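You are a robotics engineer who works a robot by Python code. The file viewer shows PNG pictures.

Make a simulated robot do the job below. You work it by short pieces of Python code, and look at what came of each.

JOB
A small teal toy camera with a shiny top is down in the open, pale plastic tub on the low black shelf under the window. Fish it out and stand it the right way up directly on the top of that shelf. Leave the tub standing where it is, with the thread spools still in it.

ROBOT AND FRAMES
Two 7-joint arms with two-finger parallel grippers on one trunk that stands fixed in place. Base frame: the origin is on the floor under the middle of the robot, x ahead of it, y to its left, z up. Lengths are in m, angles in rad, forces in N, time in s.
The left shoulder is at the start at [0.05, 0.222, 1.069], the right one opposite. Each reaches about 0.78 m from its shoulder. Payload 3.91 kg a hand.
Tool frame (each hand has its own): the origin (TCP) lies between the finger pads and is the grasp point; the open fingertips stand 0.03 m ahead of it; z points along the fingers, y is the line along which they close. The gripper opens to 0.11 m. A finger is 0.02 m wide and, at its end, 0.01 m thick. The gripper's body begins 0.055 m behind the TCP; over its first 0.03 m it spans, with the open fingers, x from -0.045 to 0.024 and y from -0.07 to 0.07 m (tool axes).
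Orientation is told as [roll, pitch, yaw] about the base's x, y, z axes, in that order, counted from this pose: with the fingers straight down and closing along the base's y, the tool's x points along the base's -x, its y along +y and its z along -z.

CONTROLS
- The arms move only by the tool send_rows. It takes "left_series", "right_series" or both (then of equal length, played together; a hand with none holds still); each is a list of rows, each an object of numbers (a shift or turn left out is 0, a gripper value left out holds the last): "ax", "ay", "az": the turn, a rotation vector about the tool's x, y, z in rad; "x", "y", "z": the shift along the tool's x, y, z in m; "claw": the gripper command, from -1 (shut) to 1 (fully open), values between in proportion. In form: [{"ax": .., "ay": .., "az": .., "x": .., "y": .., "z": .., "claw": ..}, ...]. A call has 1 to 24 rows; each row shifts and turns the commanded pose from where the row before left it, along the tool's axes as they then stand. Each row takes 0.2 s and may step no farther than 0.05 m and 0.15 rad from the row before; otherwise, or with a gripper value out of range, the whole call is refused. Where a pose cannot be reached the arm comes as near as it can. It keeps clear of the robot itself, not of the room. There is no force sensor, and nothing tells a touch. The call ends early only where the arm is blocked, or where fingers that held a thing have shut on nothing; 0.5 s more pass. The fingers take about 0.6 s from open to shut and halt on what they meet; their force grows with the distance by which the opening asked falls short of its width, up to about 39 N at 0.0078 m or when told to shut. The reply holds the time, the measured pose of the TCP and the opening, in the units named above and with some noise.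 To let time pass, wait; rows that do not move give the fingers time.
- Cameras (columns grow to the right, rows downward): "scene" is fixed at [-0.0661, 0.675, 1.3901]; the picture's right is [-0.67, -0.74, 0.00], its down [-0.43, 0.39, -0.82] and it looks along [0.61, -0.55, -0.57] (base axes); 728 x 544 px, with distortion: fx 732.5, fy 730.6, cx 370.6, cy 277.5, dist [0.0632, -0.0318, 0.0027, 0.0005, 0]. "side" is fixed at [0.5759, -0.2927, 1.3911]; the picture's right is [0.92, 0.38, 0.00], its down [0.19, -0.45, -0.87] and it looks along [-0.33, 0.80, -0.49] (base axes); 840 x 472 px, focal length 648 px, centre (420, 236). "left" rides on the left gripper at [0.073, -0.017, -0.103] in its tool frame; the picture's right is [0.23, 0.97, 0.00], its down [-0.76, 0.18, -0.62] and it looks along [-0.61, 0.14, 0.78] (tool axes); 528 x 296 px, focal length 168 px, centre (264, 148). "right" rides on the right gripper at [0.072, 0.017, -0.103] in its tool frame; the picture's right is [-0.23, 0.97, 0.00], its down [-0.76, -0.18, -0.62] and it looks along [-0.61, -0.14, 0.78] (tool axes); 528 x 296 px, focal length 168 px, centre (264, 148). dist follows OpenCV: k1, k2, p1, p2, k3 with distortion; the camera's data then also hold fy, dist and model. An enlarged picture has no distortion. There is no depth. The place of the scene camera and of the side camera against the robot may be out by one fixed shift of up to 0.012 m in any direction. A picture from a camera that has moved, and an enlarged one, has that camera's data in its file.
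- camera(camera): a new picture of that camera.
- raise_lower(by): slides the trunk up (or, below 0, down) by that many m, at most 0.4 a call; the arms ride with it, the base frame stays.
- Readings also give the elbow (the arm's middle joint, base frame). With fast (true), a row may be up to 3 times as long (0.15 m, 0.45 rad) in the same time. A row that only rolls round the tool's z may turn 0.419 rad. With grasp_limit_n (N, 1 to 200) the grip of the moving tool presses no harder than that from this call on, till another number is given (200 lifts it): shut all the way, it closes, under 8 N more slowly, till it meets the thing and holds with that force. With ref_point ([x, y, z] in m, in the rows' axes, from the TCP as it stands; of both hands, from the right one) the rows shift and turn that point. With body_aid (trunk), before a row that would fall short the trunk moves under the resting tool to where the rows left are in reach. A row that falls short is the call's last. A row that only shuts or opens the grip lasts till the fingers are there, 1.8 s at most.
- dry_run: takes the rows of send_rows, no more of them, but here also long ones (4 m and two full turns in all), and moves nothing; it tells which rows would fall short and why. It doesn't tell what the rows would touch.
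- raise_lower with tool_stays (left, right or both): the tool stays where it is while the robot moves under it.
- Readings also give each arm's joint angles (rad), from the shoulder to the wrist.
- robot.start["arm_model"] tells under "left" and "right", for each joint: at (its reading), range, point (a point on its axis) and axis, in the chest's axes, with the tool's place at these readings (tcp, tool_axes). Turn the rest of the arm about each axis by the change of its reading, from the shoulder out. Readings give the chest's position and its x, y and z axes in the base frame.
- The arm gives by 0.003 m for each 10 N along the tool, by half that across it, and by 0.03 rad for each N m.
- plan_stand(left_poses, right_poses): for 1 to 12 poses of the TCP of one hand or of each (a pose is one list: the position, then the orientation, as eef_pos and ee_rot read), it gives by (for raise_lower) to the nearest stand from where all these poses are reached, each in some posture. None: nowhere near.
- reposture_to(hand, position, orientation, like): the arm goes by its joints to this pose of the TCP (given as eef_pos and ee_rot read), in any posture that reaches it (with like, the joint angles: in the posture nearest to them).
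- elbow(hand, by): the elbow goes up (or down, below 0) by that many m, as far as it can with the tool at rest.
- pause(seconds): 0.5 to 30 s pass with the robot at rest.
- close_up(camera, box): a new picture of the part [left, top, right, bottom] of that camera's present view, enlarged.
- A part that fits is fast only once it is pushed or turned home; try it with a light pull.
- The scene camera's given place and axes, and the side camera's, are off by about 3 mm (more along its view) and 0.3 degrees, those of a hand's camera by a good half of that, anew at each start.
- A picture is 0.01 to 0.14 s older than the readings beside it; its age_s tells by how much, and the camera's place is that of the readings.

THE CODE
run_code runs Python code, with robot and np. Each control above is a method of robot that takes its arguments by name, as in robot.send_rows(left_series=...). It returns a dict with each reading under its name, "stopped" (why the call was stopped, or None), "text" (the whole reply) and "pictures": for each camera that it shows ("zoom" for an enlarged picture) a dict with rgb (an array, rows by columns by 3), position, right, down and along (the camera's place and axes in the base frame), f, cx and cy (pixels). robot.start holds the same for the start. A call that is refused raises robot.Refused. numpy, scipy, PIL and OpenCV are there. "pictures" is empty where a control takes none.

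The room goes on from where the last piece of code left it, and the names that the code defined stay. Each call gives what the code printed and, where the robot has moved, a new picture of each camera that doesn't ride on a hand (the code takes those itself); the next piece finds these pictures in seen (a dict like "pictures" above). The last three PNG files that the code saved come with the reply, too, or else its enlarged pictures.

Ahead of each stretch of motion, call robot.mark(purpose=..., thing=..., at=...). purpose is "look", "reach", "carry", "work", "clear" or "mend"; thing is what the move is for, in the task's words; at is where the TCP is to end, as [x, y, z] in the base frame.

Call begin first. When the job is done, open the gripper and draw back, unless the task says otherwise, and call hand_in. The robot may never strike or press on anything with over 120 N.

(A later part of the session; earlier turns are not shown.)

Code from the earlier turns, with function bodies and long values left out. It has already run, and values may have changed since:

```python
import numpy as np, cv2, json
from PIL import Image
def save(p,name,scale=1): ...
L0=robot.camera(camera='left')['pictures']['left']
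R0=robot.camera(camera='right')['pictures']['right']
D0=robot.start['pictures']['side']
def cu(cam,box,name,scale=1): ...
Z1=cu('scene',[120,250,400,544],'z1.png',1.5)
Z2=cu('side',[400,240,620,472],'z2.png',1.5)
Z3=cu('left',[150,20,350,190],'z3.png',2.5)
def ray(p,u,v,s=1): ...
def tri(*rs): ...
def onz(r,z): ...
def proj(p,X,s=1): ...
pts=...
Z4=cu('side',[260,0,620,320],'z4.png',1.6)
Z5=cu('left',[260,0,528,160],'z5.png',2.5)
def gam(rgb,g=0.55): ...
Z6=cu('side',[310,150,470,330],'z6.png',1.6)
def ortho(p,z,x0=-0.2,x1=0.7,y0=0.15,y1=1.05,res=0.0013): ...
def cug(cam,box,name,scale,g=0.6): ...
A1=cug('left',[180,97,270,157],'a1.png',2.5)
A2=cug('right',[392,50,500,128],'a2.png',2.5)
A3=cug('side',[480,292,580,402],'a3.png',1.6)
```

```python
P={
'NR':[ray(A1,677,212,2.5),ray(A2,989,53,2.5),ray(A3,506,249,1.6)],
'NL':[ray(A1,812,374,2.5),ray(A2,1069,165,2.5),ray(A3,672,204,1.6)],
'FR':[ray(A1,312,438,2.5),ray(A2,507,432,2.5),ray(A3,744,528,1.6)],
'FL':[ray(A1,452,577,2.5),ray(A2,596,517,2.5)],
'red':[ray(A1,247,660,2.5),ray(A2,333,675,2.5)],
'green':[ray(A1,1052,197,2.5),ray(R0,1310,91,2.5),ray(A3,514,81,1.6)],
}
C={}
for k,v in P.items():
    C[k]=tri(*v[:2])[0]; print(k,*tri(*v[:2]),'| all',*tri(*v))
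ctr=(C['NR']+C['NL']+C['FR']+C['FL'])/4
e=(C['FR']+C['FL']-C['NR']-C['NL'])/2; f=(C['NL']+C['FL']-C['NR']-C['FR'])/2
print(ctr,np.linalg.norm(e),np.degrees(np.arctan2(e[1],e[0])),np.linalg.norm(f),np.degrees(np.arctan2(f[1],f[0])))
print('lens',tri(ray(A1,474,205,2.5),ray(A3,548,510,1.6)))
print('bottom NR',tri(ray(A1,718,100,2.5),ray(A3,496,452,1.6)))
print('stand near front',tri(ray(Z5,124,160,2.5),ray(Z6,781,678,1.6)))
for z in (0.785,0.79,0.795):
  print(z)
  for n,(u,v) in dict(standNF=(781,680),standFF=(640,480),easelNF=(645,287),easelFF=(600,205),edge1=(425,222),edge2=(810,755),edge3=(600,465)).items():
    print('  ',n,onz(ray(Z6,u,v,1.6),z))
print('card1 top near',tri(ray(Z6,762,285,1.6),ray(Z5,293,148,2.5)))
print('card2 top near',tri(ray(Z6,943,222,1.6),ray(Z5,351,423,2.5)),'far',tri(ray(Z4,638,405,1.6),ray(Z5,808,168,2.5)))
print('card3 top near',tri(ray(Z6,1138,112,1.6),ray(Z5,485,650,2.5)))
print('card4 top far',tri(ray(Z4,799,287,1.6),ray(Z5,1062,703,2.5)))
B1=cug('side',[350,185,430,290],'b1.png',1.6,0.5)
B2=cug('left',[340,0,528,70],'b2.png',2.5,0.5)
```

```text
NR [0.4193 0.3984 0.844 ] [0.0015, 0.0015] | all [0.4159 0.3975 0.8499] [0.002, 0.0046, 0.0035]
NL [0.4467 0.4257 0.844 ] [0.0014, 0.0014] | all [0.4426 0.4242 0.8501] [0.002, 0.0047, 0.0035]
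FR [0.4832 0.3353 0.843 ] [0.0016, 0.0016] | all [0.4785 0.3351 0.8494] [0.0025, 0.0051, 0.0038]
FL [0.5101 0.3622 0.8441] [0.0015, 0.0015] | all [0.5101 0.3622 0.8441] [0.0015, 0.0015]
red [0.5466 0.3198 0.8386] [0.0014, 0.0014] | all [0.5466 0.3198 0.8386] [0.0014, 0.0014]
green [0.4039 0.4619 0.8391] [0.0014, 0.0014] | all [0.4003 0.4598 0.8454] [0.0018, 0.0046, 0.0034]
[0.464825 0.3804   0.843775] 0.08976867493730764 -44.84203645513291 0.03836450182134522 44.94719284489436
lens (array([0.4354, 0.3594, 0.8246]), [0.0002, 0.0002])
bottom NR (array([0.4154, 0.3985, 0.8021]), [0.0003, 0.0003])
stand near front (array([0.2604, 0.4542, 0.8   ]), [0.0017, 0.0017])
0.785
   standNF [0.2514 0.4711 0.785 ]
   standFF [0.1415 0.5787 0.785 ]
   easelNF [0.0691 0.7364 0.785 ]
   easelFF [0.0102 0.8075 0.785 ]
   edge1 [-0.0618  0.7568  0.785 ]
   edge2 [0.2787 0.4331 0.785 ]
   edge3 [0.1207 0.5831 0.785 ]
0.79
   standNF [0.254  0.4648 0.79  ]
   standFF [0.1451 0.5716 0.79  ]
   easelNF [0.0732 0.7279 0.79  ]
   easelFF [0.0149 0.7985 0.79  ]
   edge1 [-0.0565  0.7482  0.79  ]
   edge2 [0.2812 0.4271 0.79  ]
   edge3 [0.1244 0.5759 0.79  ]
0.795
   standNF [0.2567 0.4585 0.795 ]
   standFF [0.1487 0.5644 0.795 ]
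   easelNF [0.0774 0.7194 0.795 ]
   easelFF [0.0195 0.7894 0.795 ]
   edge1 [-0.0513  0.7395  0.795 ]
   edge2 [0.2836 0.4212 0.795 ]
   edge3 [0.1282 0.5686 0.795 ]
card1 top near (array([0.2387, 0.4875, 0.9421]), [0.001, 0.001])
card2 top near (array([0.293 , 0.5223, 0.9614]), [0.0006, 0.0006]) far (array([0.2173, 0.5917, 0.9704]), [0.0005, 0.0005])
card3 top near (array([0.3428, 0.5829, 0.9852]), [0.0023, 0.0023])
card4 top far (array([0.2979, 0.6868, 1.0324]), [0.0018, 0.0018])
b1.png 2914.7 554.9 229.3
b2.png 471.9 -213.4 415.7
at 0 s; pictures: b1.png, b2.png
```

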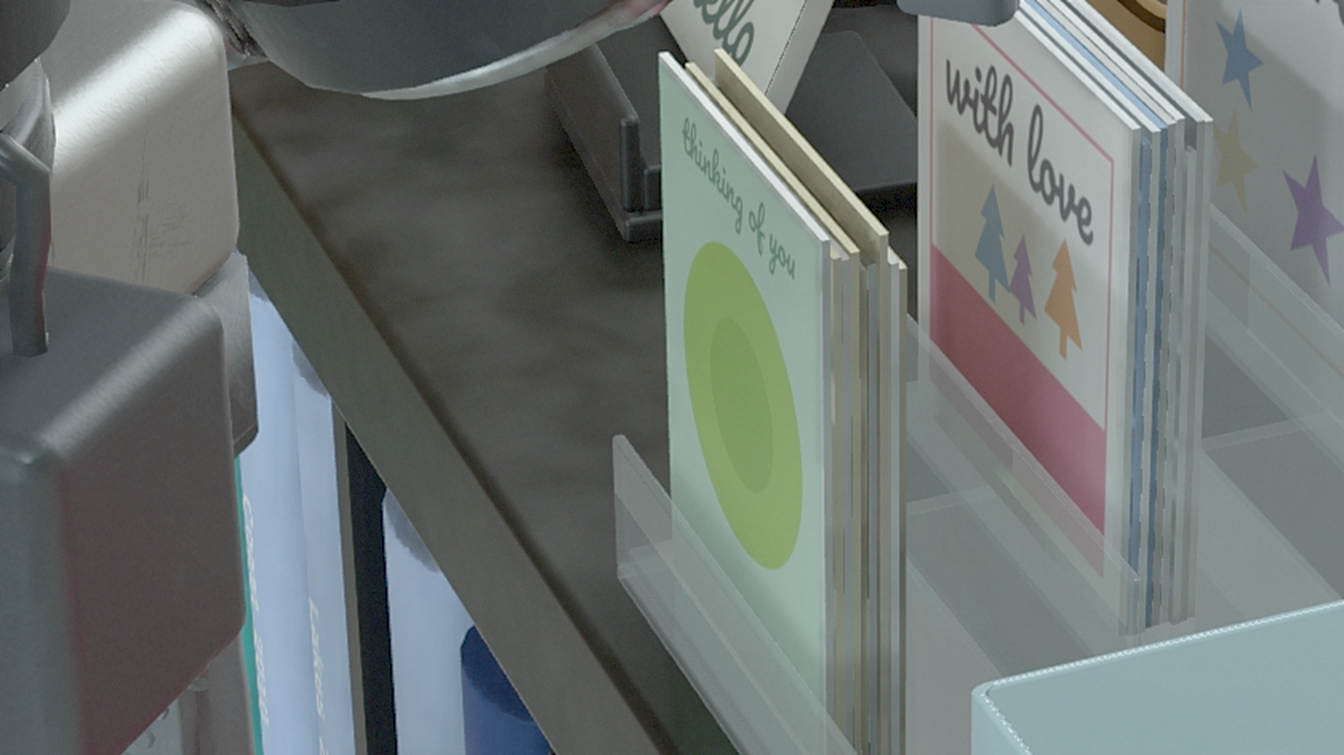

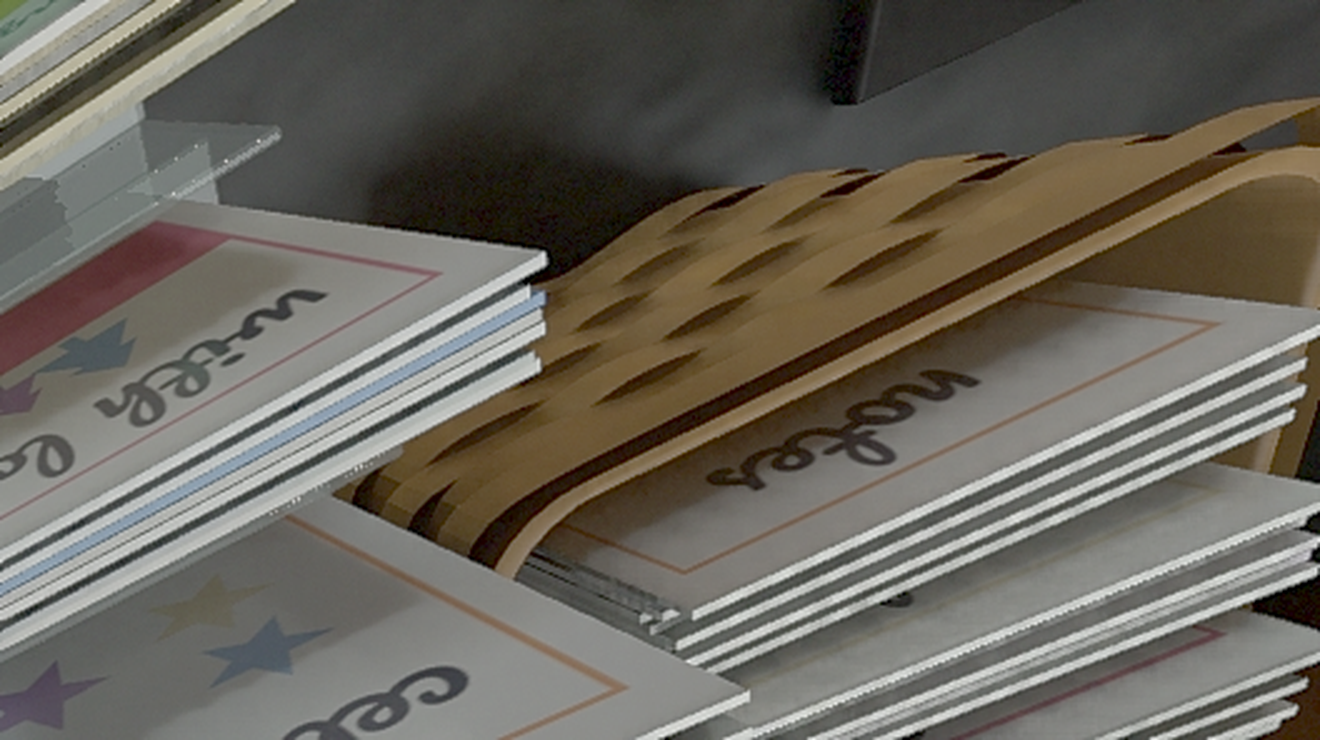

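```python
U=np.array([-0.725,0.688,0]);W=np.array([0.688,0.725,0]);U/=np.linalg.norm(U);W/=np.linalg.norm(W)
def uw(x): x=np.array(x); return np.array([x@U,x@W,x[2]]).round(4)
t=tri(ray(Z1,8,432,1.5),ray(Z4,957,537,1.6)); print('hooray top near',t,uw(t[0]))
print('hooray top far',uw(onz(ray(Z1,146,182,1.5),t[0][2])))
print('ctr',uw(ctr))
for k in ('tub NL','tub NR','tub FR'): print(k,uw(tri(*pts[k][:2])[0]))
print('tub FL',uw(onz(ray(Z1,404,66,1.5),0.89)))
for k in ('cam NL','cam NR','cam FR'): print(k,uw(tri(*pts[k][:2])[0]))
G1=cug('scene',[100,130,380,400],'g1.png',1.8,0.7)
G2=cug('side',[140,170,360,450],'g2.png',1.7,0.7)
print(robot.plan_stand(left_poses=[[0.442,0.403,0.842,0,0,-0.783],[0.442,0.403,1.0,0,0,-0.783],[0.25,0.5,1.05,0,0,-0.77],[0.11,0.673,1.03,0,0,-0.76],[0.11,0.673,0.838,0,0,-0.76]])['text'])
```

```text
hooray top near (array([0.4469, 0.5612, 0.9336]), [0.0019, 0.0019]) [0.0621 0.7147 0.9336]
hooray top far [-0.0658  0.7123  0.9336]
ctr [-0.0753  0.5959  0.8438]
tub NL [0.067  0.6559 0.8898]
tub NR [0.0698 0.5101 0.8898]
tub FR [-0.2004  0.5044  0.8897]
tub FL [-0.2037  0.6518  0.89  ]
cam NL [-0.0234  0.6156  0.8496]
cam NR [-0.0219  0.5758  0.8501]
cam FR [-0.1117  0.575   0.8498]
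g1.png 1471.6 624.3 296.8
g2.png 1093.0 706.6 111.3
by: 0.0
at 0 s; pictures: scene, side, g1.png, g2.png
```

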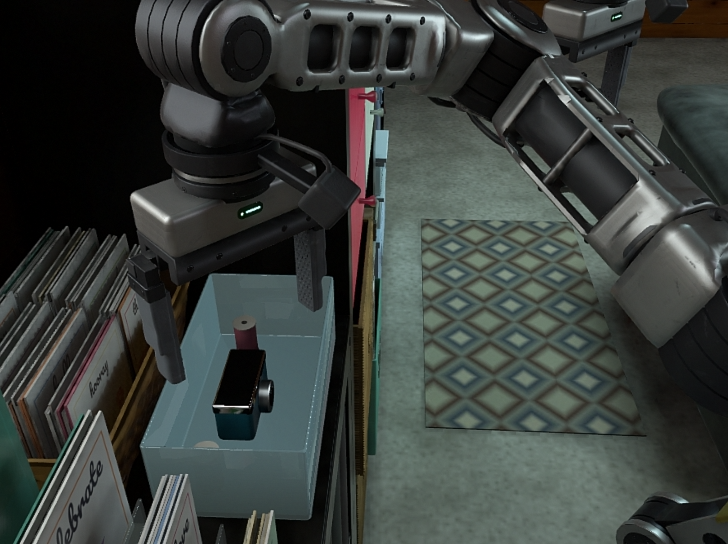

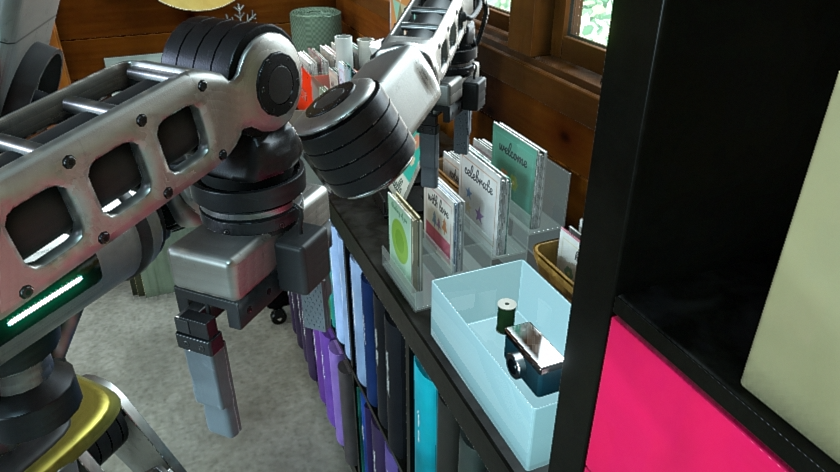

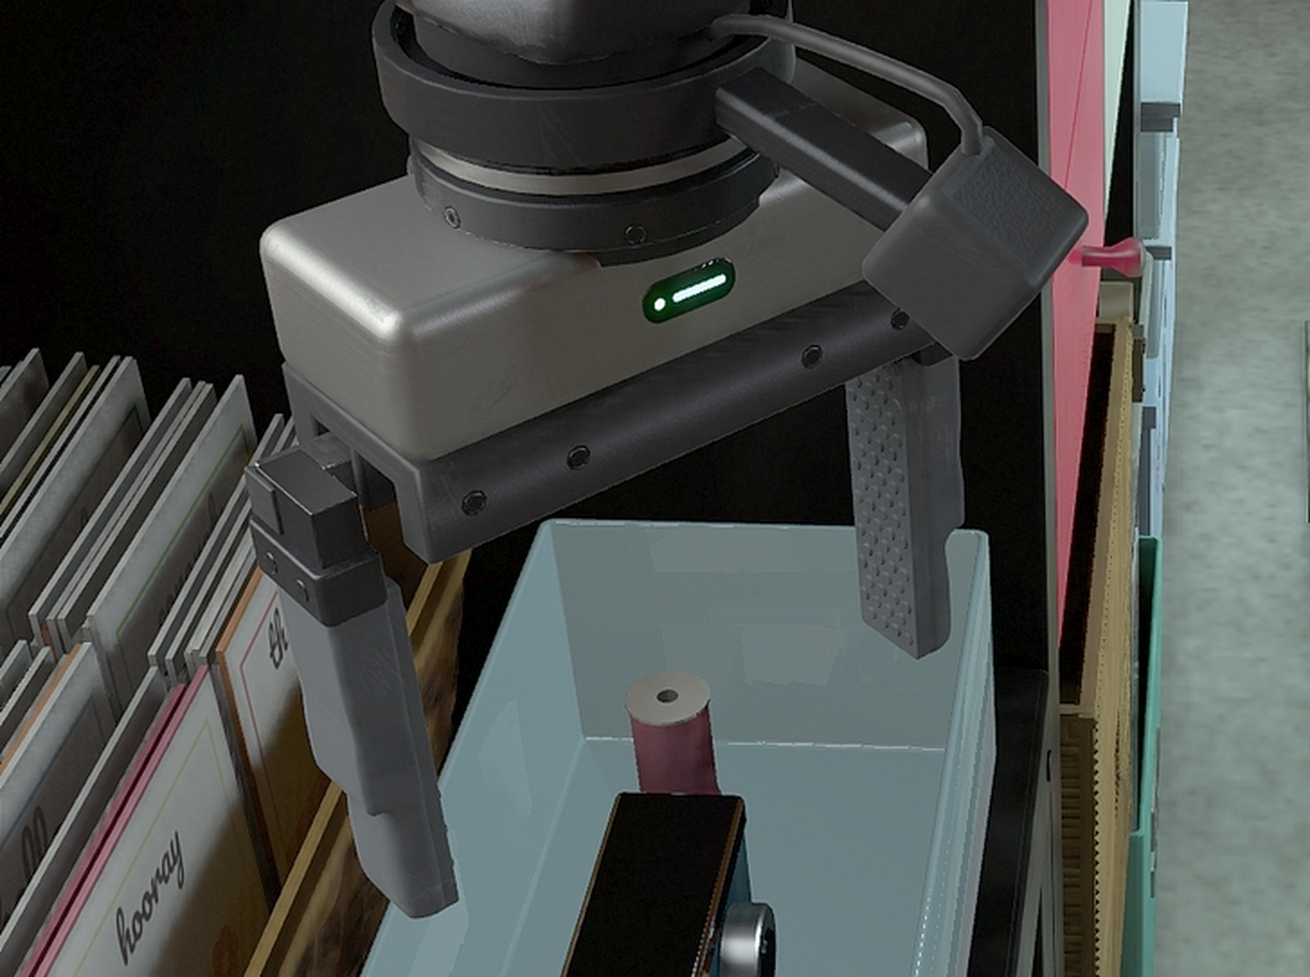

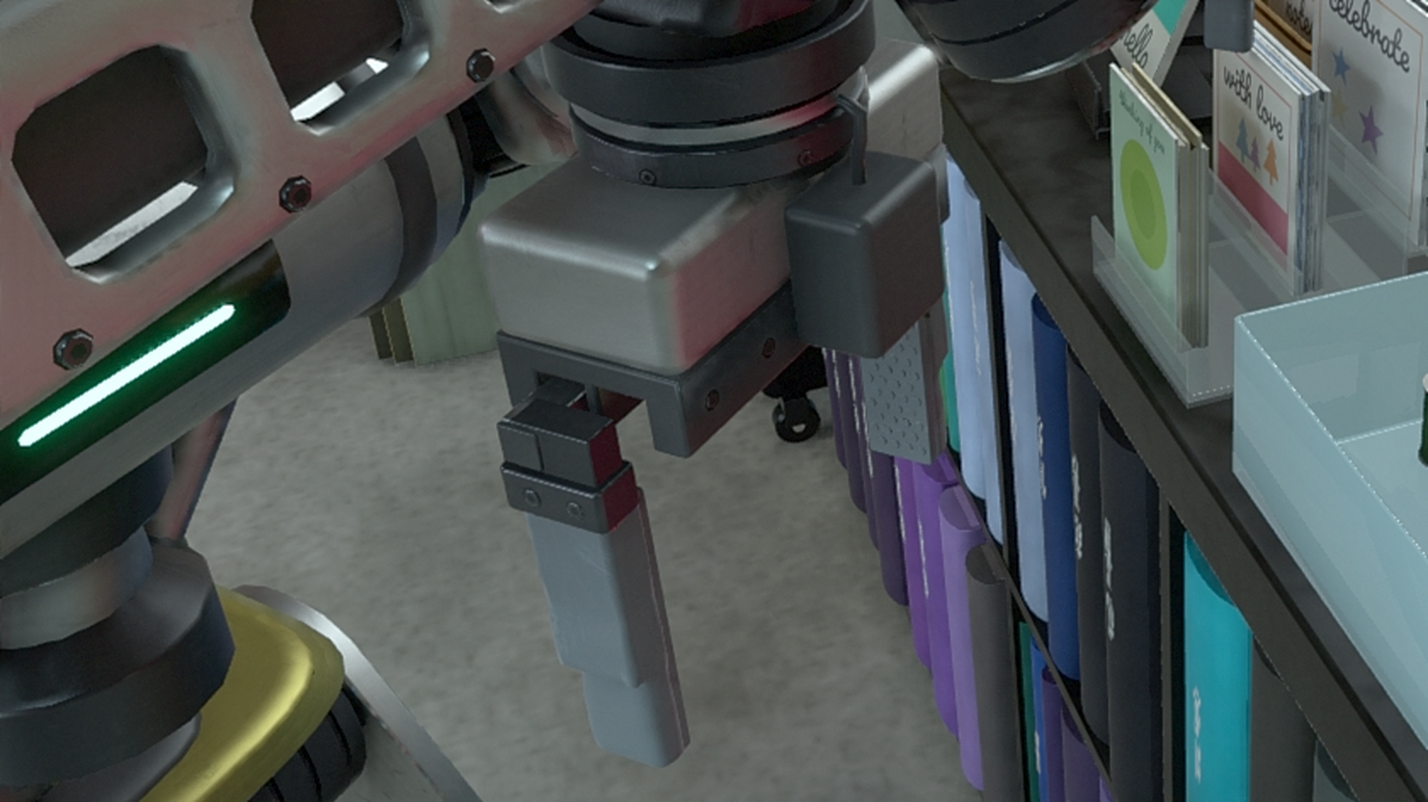

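```python
from scipy.spatial.transform import Rotation as Rot, Slerp
RB=np.diag([-1.,1,-1])
def Rof(rpy): return Rot.from_euler('xyz',rpy).as_matrix()@RB
last=robot.start
def pose(r=None):
    r=r or last; return np.array(r['left_eef_pos']),Rof(r['left_ee_rot'])
def claw(w): return float(np.clip(2*w/0.11-1,-1,1))
def bez(ctrl,n=200):
    ctrl=np.array(ctrl,float); t=np.linspace(0,1,n)[:,None,None]; Q=np.repeat(ctrl[None],n,0)
    while Q.shape[1]>1: Q=Q[:,:-1]*(1-t)+Q[:,1:]*t
    return Q[:,0]
def ease(n,a=0.3,b=0.3):
    t=(np.arange(2000)+.5)/2000; v=np.minimum(1,np.minimum(t/a,(1-t)/b)); v=np.sin(v*np.pi/2)
    s=np.cumsum(v)/v.sum(); return np.interp(np.arange(1,n+1)/n,t,s)
def mkrows(path,rpy,n,w0=None,w1=None,a=0.3,b=0.3):
    p,R=pose(); d=np.r_[0,np.cumsum(np.linalg.norm(np.diff(path,axis=0),axis=1))]
    sl=Slerp([0,1],Rot.from_matrix([R,Rof(rpy)])); rows=[]
    for s in ease(n,a,b):
        s=min(s,1.0)
        q=np.array([np.interp(s*d[-1],d,path[:,i]) for i in range(3)]); Rn=sl(s).as_matrix()
        dp=R.T@(q-p); rv=Rot.from_matrix(R.T@Rn).as_rotvec()
        row=dict(x=dp[0],y=dp[1],z=dp[2],ax=rv[0],ay=rv[1],az=rv[2]); row={k:float(v) for k,v in row.items()}
        if w1 is not None: row['claw']=claw(w0+(w1-w0)*s)
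        rows.append(row); p,R=q,Rn
    return rows
yaw=np.radians(-44.95)
ax=np.array([-np.cos(yaw),-np.sin(yaw),0])
grasp=np.array([0.4635,0.381,0.842])+0.032*ax
print(grasp)
p,R=pose(); pre=np.r_[grasp[:2],0.925]
rows=mkrows(bez([p,np.r_[grasp[:2],1.05],pre]),[0,0,yaw],10,0.11,0.068)
dr=robot.dry_run(left_series=rows); print(dr['text'])
```

```text
[0.44085285 0.40360766 0.842     ]
every row is in reach
at 0 s; pictures: scene, side
```

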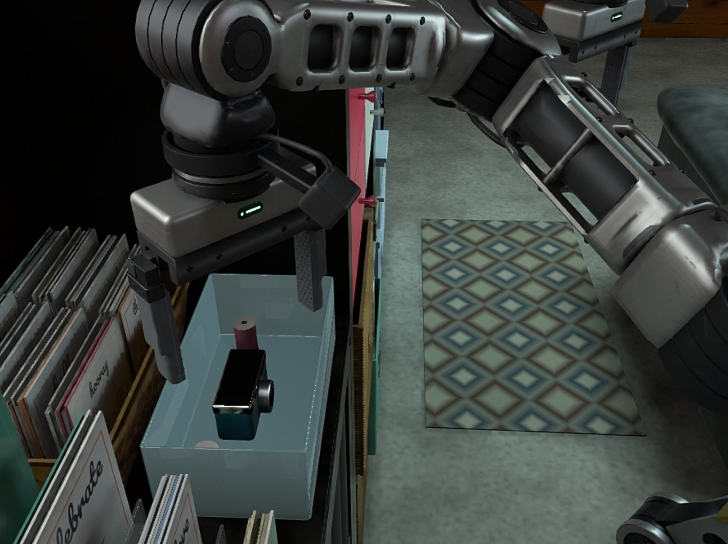

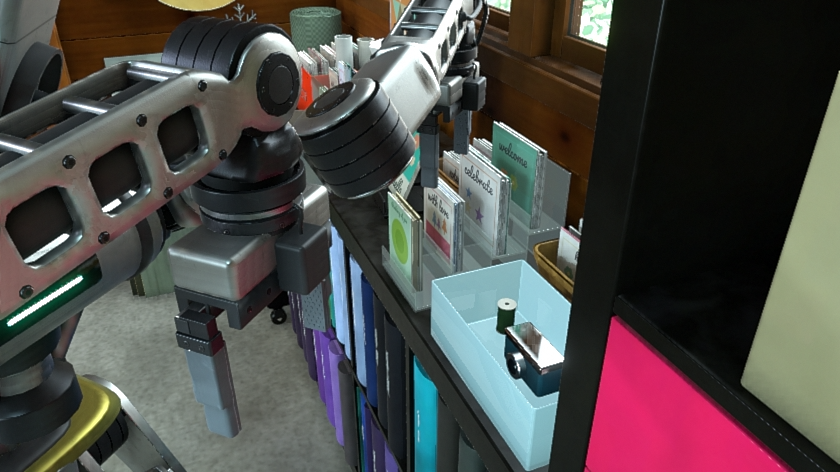

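```python
robot.mark(purpose='reach',thing='teal toy camera',at=[float(v) for v in pre])
last=robot.send_rows(left_series=rows); print(last['text'])
L1=robot.camera(camera='left')['pictures']['left']
Image.fromarray(gam(L1['rgb'],0.7)).resize((1320,740),Image.LANCZOS).save('l1.png')
A4=cug('left',[180,40,350,150],'a4.png',2.5,0.7)
```

```text
clock: 2.5
left_eef_pos: [0.4409, 0.4046, 0.9239]
left_ee_rot: [-0.003, -0.003, -0.788]
left_grip_width: 0.069
left_joint angles: [1.698, -0.358, 1.587, 1.618, 1.452, 1.597, 1.094]
left_elbow: [0.3344, 0.1385, 1.1027]
right_eef_pos: [0.3419, 0.0001, 1.0929]
right_ee_rot: [0.001, -0.002, 0.0]
right_grip_width: 0.11
right_joint angles: [2.145, 0.26, -1.501, 1.662, -0.993, 1.721, -1.677]
right_elbow: [0.2952, -0.2803, 1.2282]
left joints allow a turn about the tool's z of: [4.189, -1.92]
trunk travel left (down, up): [-0.311, 0.172]
chest position: [-0.001, -0.0003, 1.0698]
chest axes: [[1.0, 0.0, 0.0], [0.0, 1.0, 0.0], [0.0, 0.0, 1.0]]
a4.png 452.1 261.3 290.6
at 2 s; pictures: scene, side, l1.png, a4.png
```

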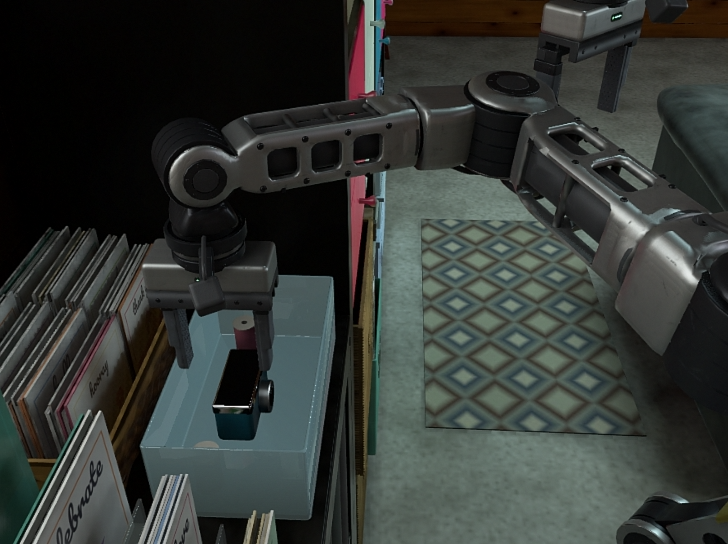

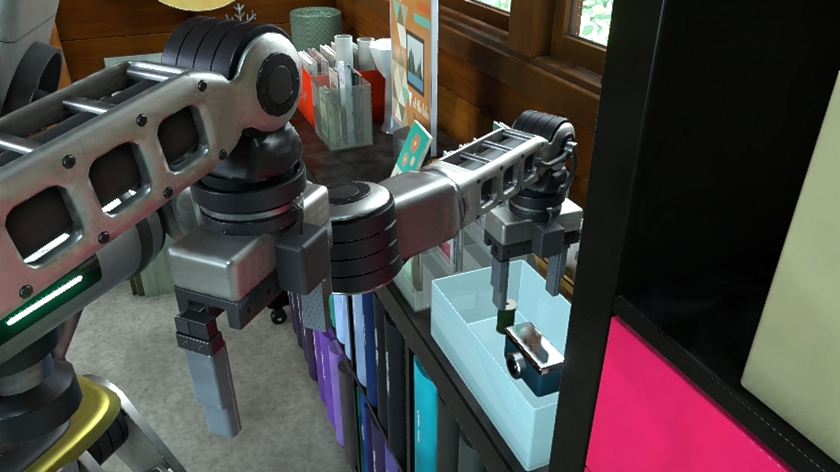

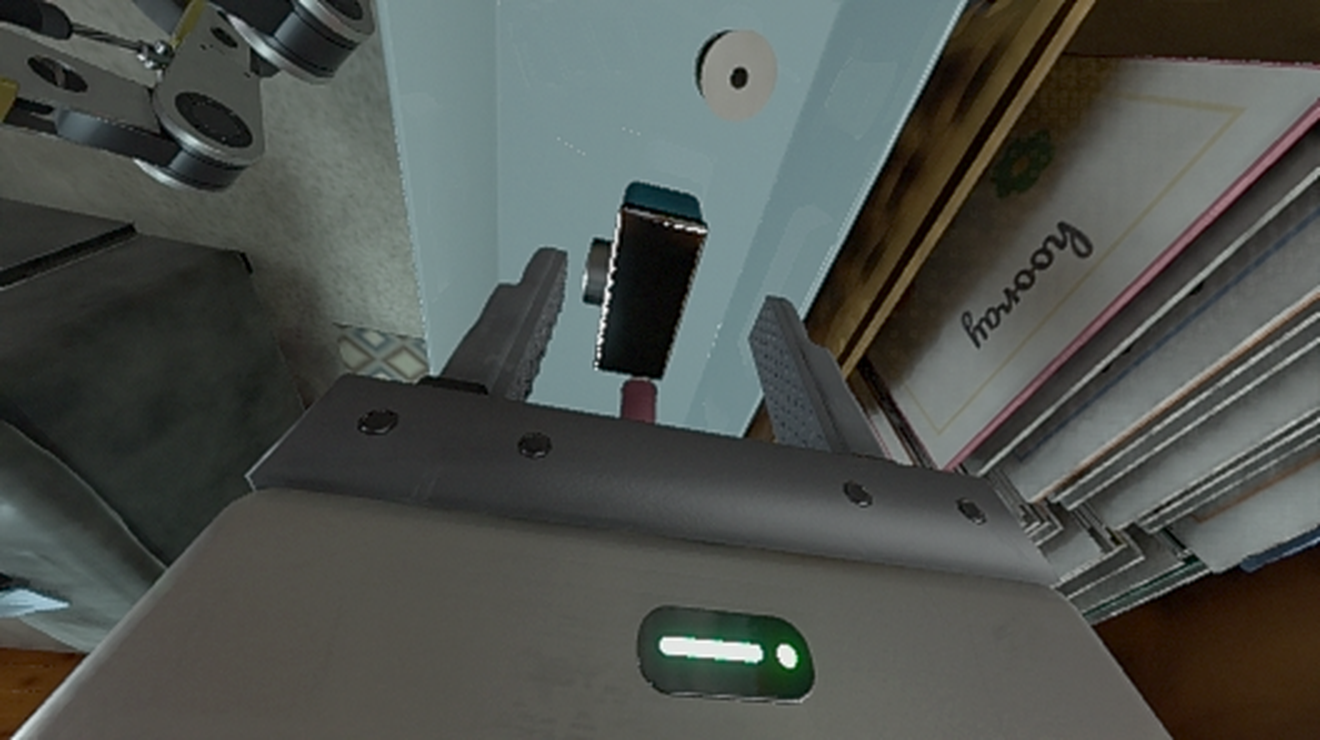

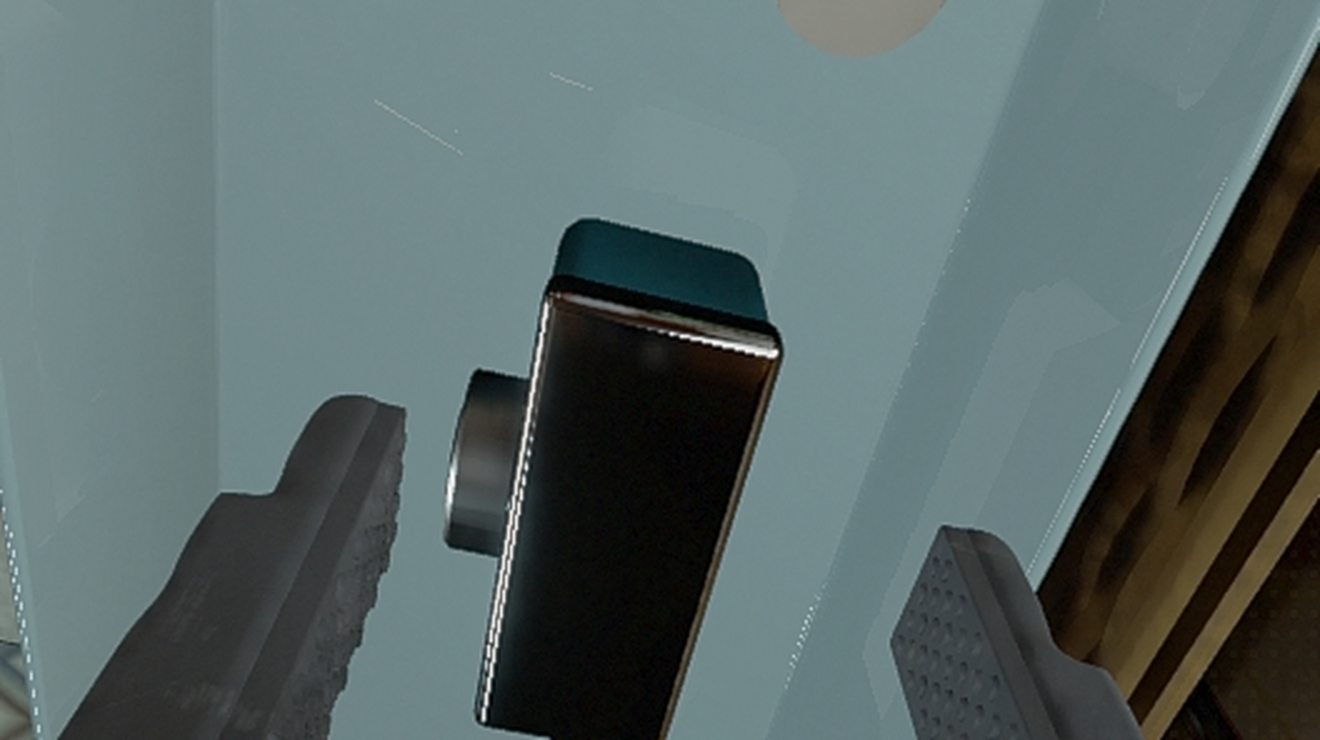

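```python
N={'NR':ray(A4,547,294,2.5),'NL':ray(A4,781,354,2.5),'FR':ray(A4,478,724,2.5),'FL':ray(L1,663,380,2.5),'green':ray(L1,739,77,2.5)}
p,R=pose()
for k,r in N.items():
    t=tri(r,*P[k][:2]); t2=tri(r,P[k][0]); print(k,t,t2,'tool',(R.T@(onz(r,0.844)-p)).round(4))
for uv in ((476,370),(446,545)): print('lens',(R.T@(onz(ray(A4,*uv,2.5),0.818)-p)).round(4))
for uv in ((405,408),(944,526),(890,640)): 
    o,d=ray(A4,*uv,2.5); o=R.T@(o-p); d=R.T@d; print('tip',(o+d*(0.03-o[2])/d[2]).round(4))
B3=cug('side',[290,90,470,230],'b3.png',1.6,0.6)
```

```text
NR (array([0.419 , 0.3982, 0.8442]), [0.0003, 0.0014, 0.0017]) (array([0.4192, 0.3977, 0.8414]), [0.0003, 0.0003]) tool [ 0.0113 -0.0201  0.0799]
NL (array([0.4468, 0.4255, 0.8441]), [0.0003, 0.0015, 0.0013]) (array([0.4496, 0.4249, 0.8371]), [0.0004, 0.0004]) tool [0.0105 0.0192 0.0798]
FR (array([0.483 , 0.335 , 0.8434]), [0.0003, 0.0017, 0.0015]) (array([0.4832, 0.3345, 0.8418]), [0.0009, 0.0009]) tool [-0.0787 -0.0191  0.0802]
FL (array([0.5103, 0.3626, 0.8435]), [0.0005, 0.0015, 0.0016]) (array([0.5144, 0.3604, 0.837 ]), [0.0003, 0.0003]) tool [-0.0776  0.02    0.0801]
green (array([0.4039, 0.4619, 0.8392]), [0.0001, 0.0014, 0.0015]) (array([0.4043, 0.4621, 0.8351]), [0.0002, 0.0002]) tool [0.0671 0.0136 0.0797]
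lens [-0.0143 -0.0312  0.106 ]
lens [-0.0534 -0.0324  0.1062]
tip [ 0.01  -0.034  0.03 ]
tip [0.0098 0.0374 0.03  ]
tip [-0.0091  0.0369  0.03  ]
b3.png 2186.1 554.9 492.2
at 2 s; pictures: b3.png
```

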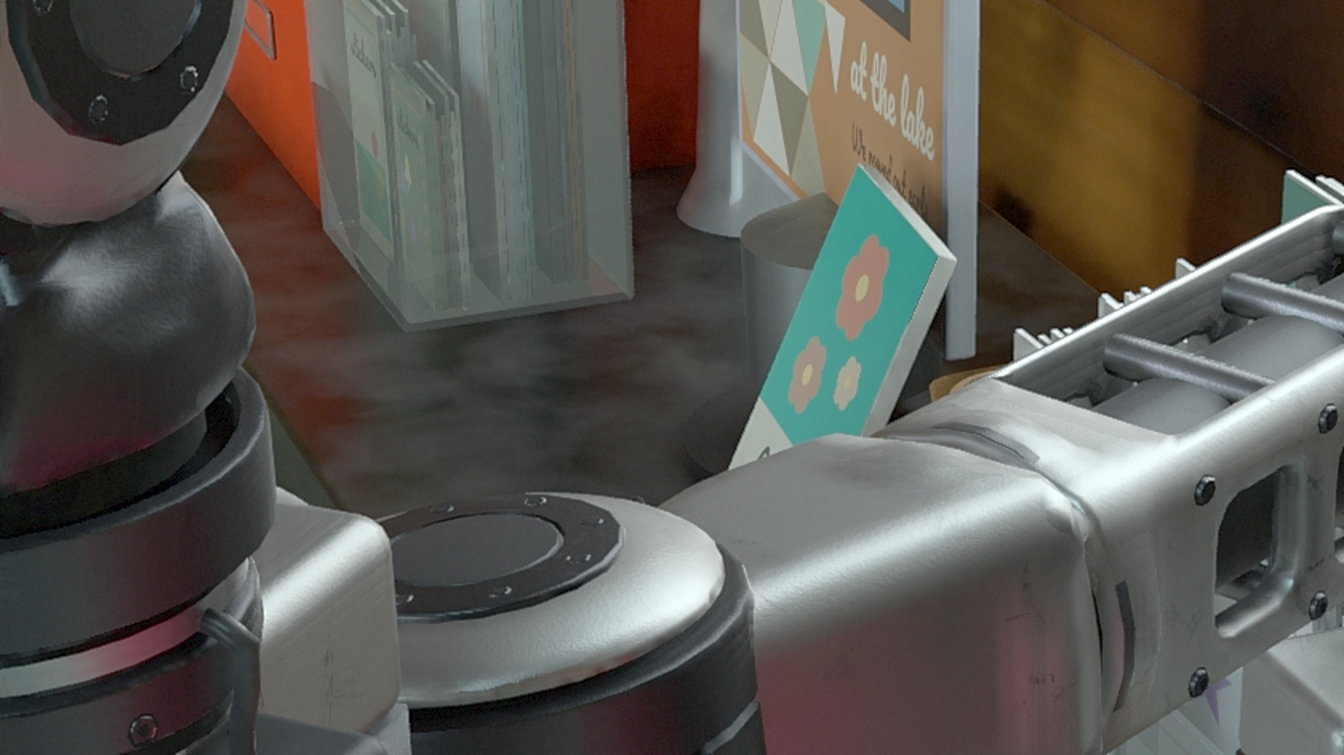

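```python
p,R=pose()
grasp=np.array([0.4399,0.4037,0.841])
rows=mkrows(bez([p,grasp]),[0,0,-0.780],6,a=0.3,b=0.5)
dr=robot.dry_run(left_series=rows); print(dr['text'])
if 'every row is in reach' in dr['text']:
    robot.mark(purpose='reach',thing='teal toy camera',at=[float(v) for v in grasp])
    last=robot.send_rows(left_series=rows); print(last['text'])
    if last['stopped'] is None and np.linalg.norm(pose()[0]-grasp)<0.003:
        last=robot.send_rows(left_series=[{'claw':-1}],grasp_limit_n=30); print(last['text'])
L2=robot.camera(camera='left')['pictures']['left']
Image.fromarray(gam(L2['rgb'],0.7)).resize((1320,740),Image.LANCZOS).save('l2.png')
A5=cug('side',[470,270,590,410],'a5.png',1.6,0.7)
```

```text
every row is in reach
clock: 4.1
left_eef_pos: [0.44, 0.4031, 0.8418]
left_ee_rot: [0.006, -0.002, -0.78]
left_grip_width: 0.069
left_joint angles: [1.559, -0.365, 1.674, 1.635, 1.593, 1.459, 1.091]
left_elbow: [0.3348, 0.1344, 1.0624]
right_eef_pos: [0.3419, 0.0002, 1.093]
right_ee_rot: [0.001, -0.002, 0.0]
right_grip_width: 0.11
right_joint angles: [2.145, 0.26, -1.501, 1.662, -0.993, 1.721, -1.677]
right_elbow: [0.2952, -0.2803, 1.2282]
left joints allow a turn about the tool's z of: [4.014, -1.745]
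trunk travel left (down, up): [-0.311, 0.172]
chest position: [-0.001, -0.0003, 1.0698]
chest axes: [[1.0, 0.0, 0.0], [0.0, 1.0, 0.0], [0.0, 0.0, 1.0]]
clock: 5.2
left_eef_pos: [0.44, 0.4032, 0.8417]
left_ee_rot: [0.006, -0.002, -0.78]
left_grip_width: 0.0399
left_joint angles: [1.559, -0.365, 1.676, 1.635, 1.593, 1.459, 1.091]
left_elbow: [0.3348, 0.1344, 1.0624]
right_eef_pos: [0.3419, 0.0002, 1.0929]
right_ee_rot: [0.001, -0.002, 0.0]
right_grip_width: 0.11
right_joint angles: [2.145, 0.26, -1.501, 1.662, -0.993, 1.721, -1.677]
right_elbow: [0.2952, -0.2803, 1.2282]
left joints allow a turn about the tool's z of: [4.014, -1.745]
trunk travel left (down, up): [-0.311, 0.172]
chest position: [-0.001, -0.0003, 1.0698]
chest axes: [[1.0, 0.0, 0.0], [0.0, 1.0, 0.0], [0.0, 0.0, 1.0]]
a5.png 2186.1 49.1 -114.6
at 5 s; pictures: scene, side, l2.png, a5.png
```

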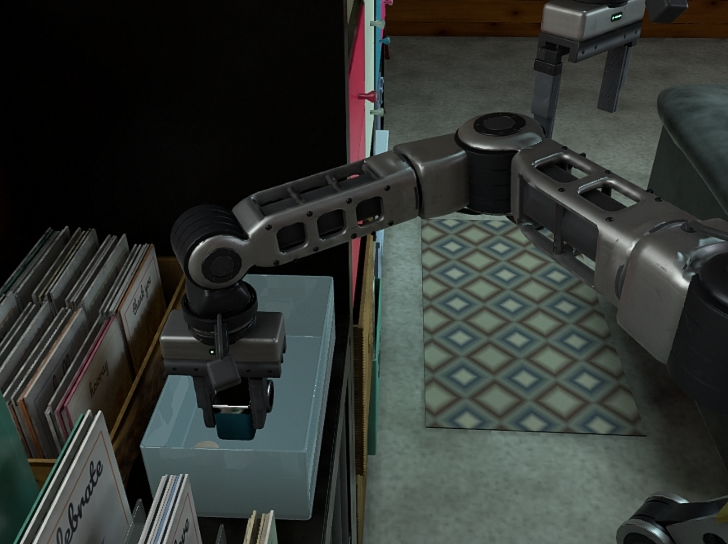

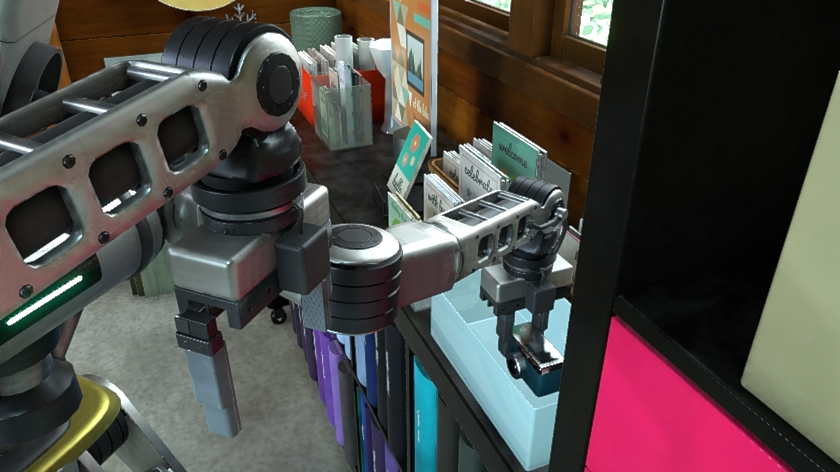

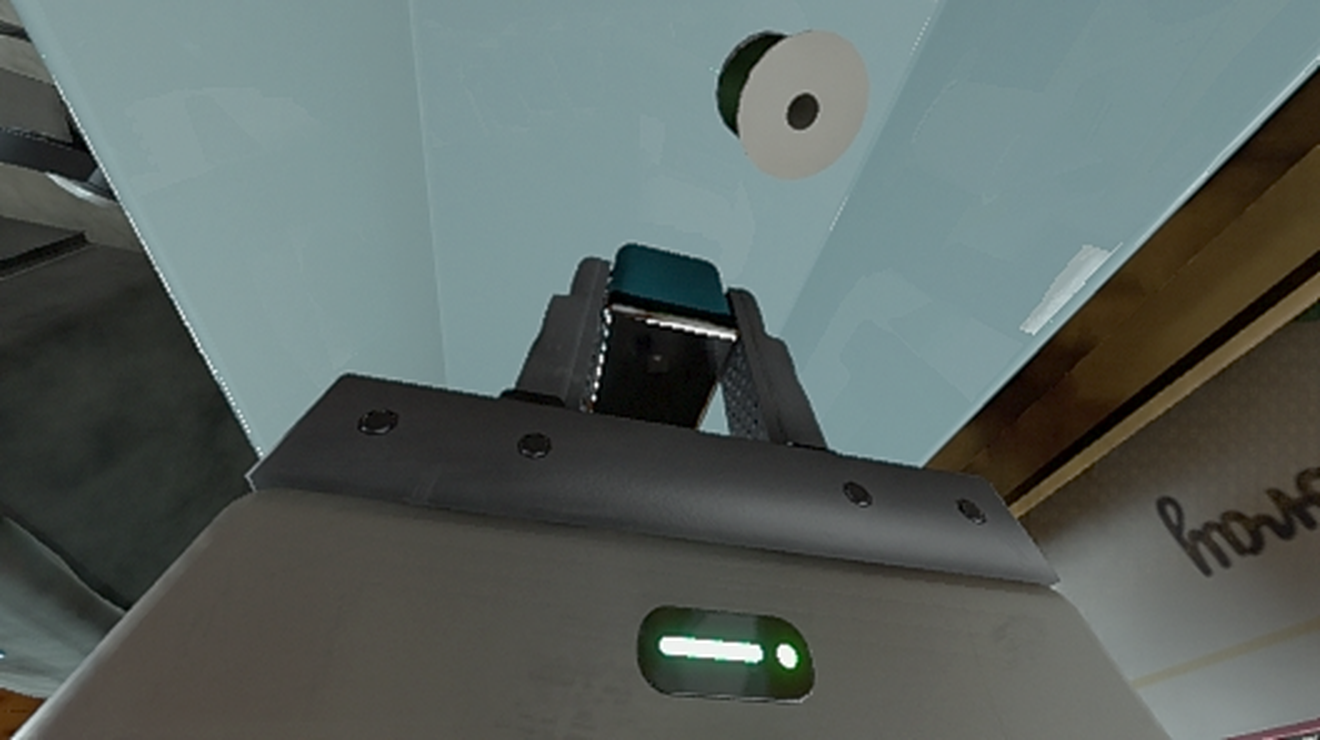

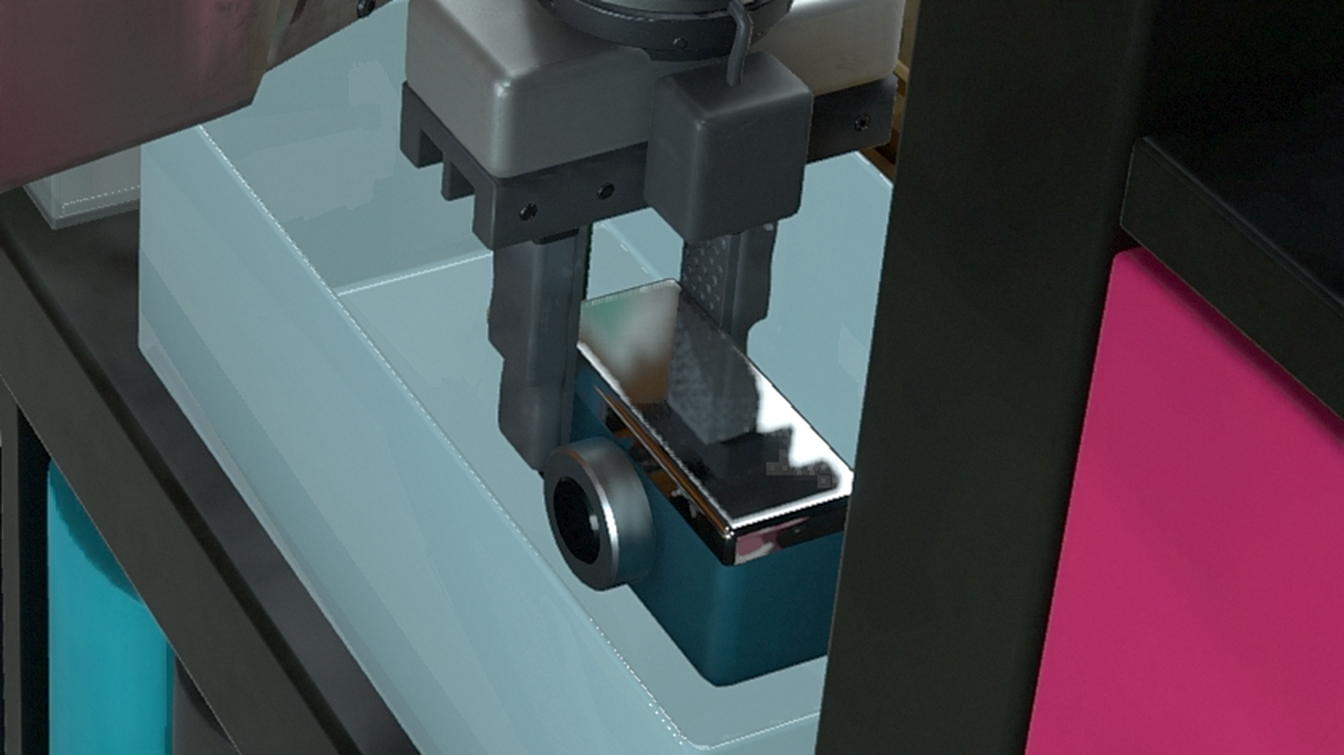

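```python
H0=robot.close_up(camera='left',box=[210,85,330,180])['pictures']['zoom']
pg,Rg=pose()
up=np.r_[pg[:2],0.965]
rows=mkrows(bez([pg,up]),[0.003,-0.001,-0.780],7,a=0.45,b=0.3)
robot.mark(purpose='carry',thing='teal toy camera',at=[float(v) for v in up])
last=robot.send_rows(left_series=rows); print(last['text'])
H1=robot.close_up(camera='left',box=[210,85,330,180])['pictures']['zoom']
Image.fromarray(gam(np.hstack([H0['rgb'][:,100:430],H1['rgb'][:,100:430]]),0.7)).resize((1320,592),Image.LANCZOS).save('h.png')
A6=cug('side',[470,200,590,340],'a6.png',1.6,0.7)
B4=cug('side',[320,110,470,250],'b4.png',1.6,0.55)
```

```text
clock: 7.1
left_eef_pos: [0.4411, 0.4041, 0.9658]
left_ee_rot: [0.003, 0.006, -0.776]
left_grip_width: 0.0398
left_joint angles: [1.751, -0.354, 1.522, 1.583, 1.395, 1.674, 1.121]
left_elbow: [0.3326, 0.1349, 1.1232]
right_eef_pos: [0.3419, 0.0002, 1.0929]
right_ee_rot: [0.001, -0.002, 0.0]
right_grip_width: 0.11
right_joint angles: [2.145, 0.26, -1.501, 1.662, -0.993, 1.721, -1.677]
right_elbow: [0.2952, -0.2803, 1.2282]
left joints allow a turn about the tool's z of: [4.189, -1.745]
trunk travel left (down, up): [-0.311, 0.172]
chest position: [-0.001, -0.0002, 1.0698]
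chest axes: [[1.0, 0.0, -0.0001], [0.0, 1.0, -0.0001], [0.0001, 0.0001, 1.0]]
a6.png 2186.1 49.1 121.4
b4.png 2186.1 504.3 424.8
at 7 s; pictures: scene, side, h.png, a6.png, b4.png
```

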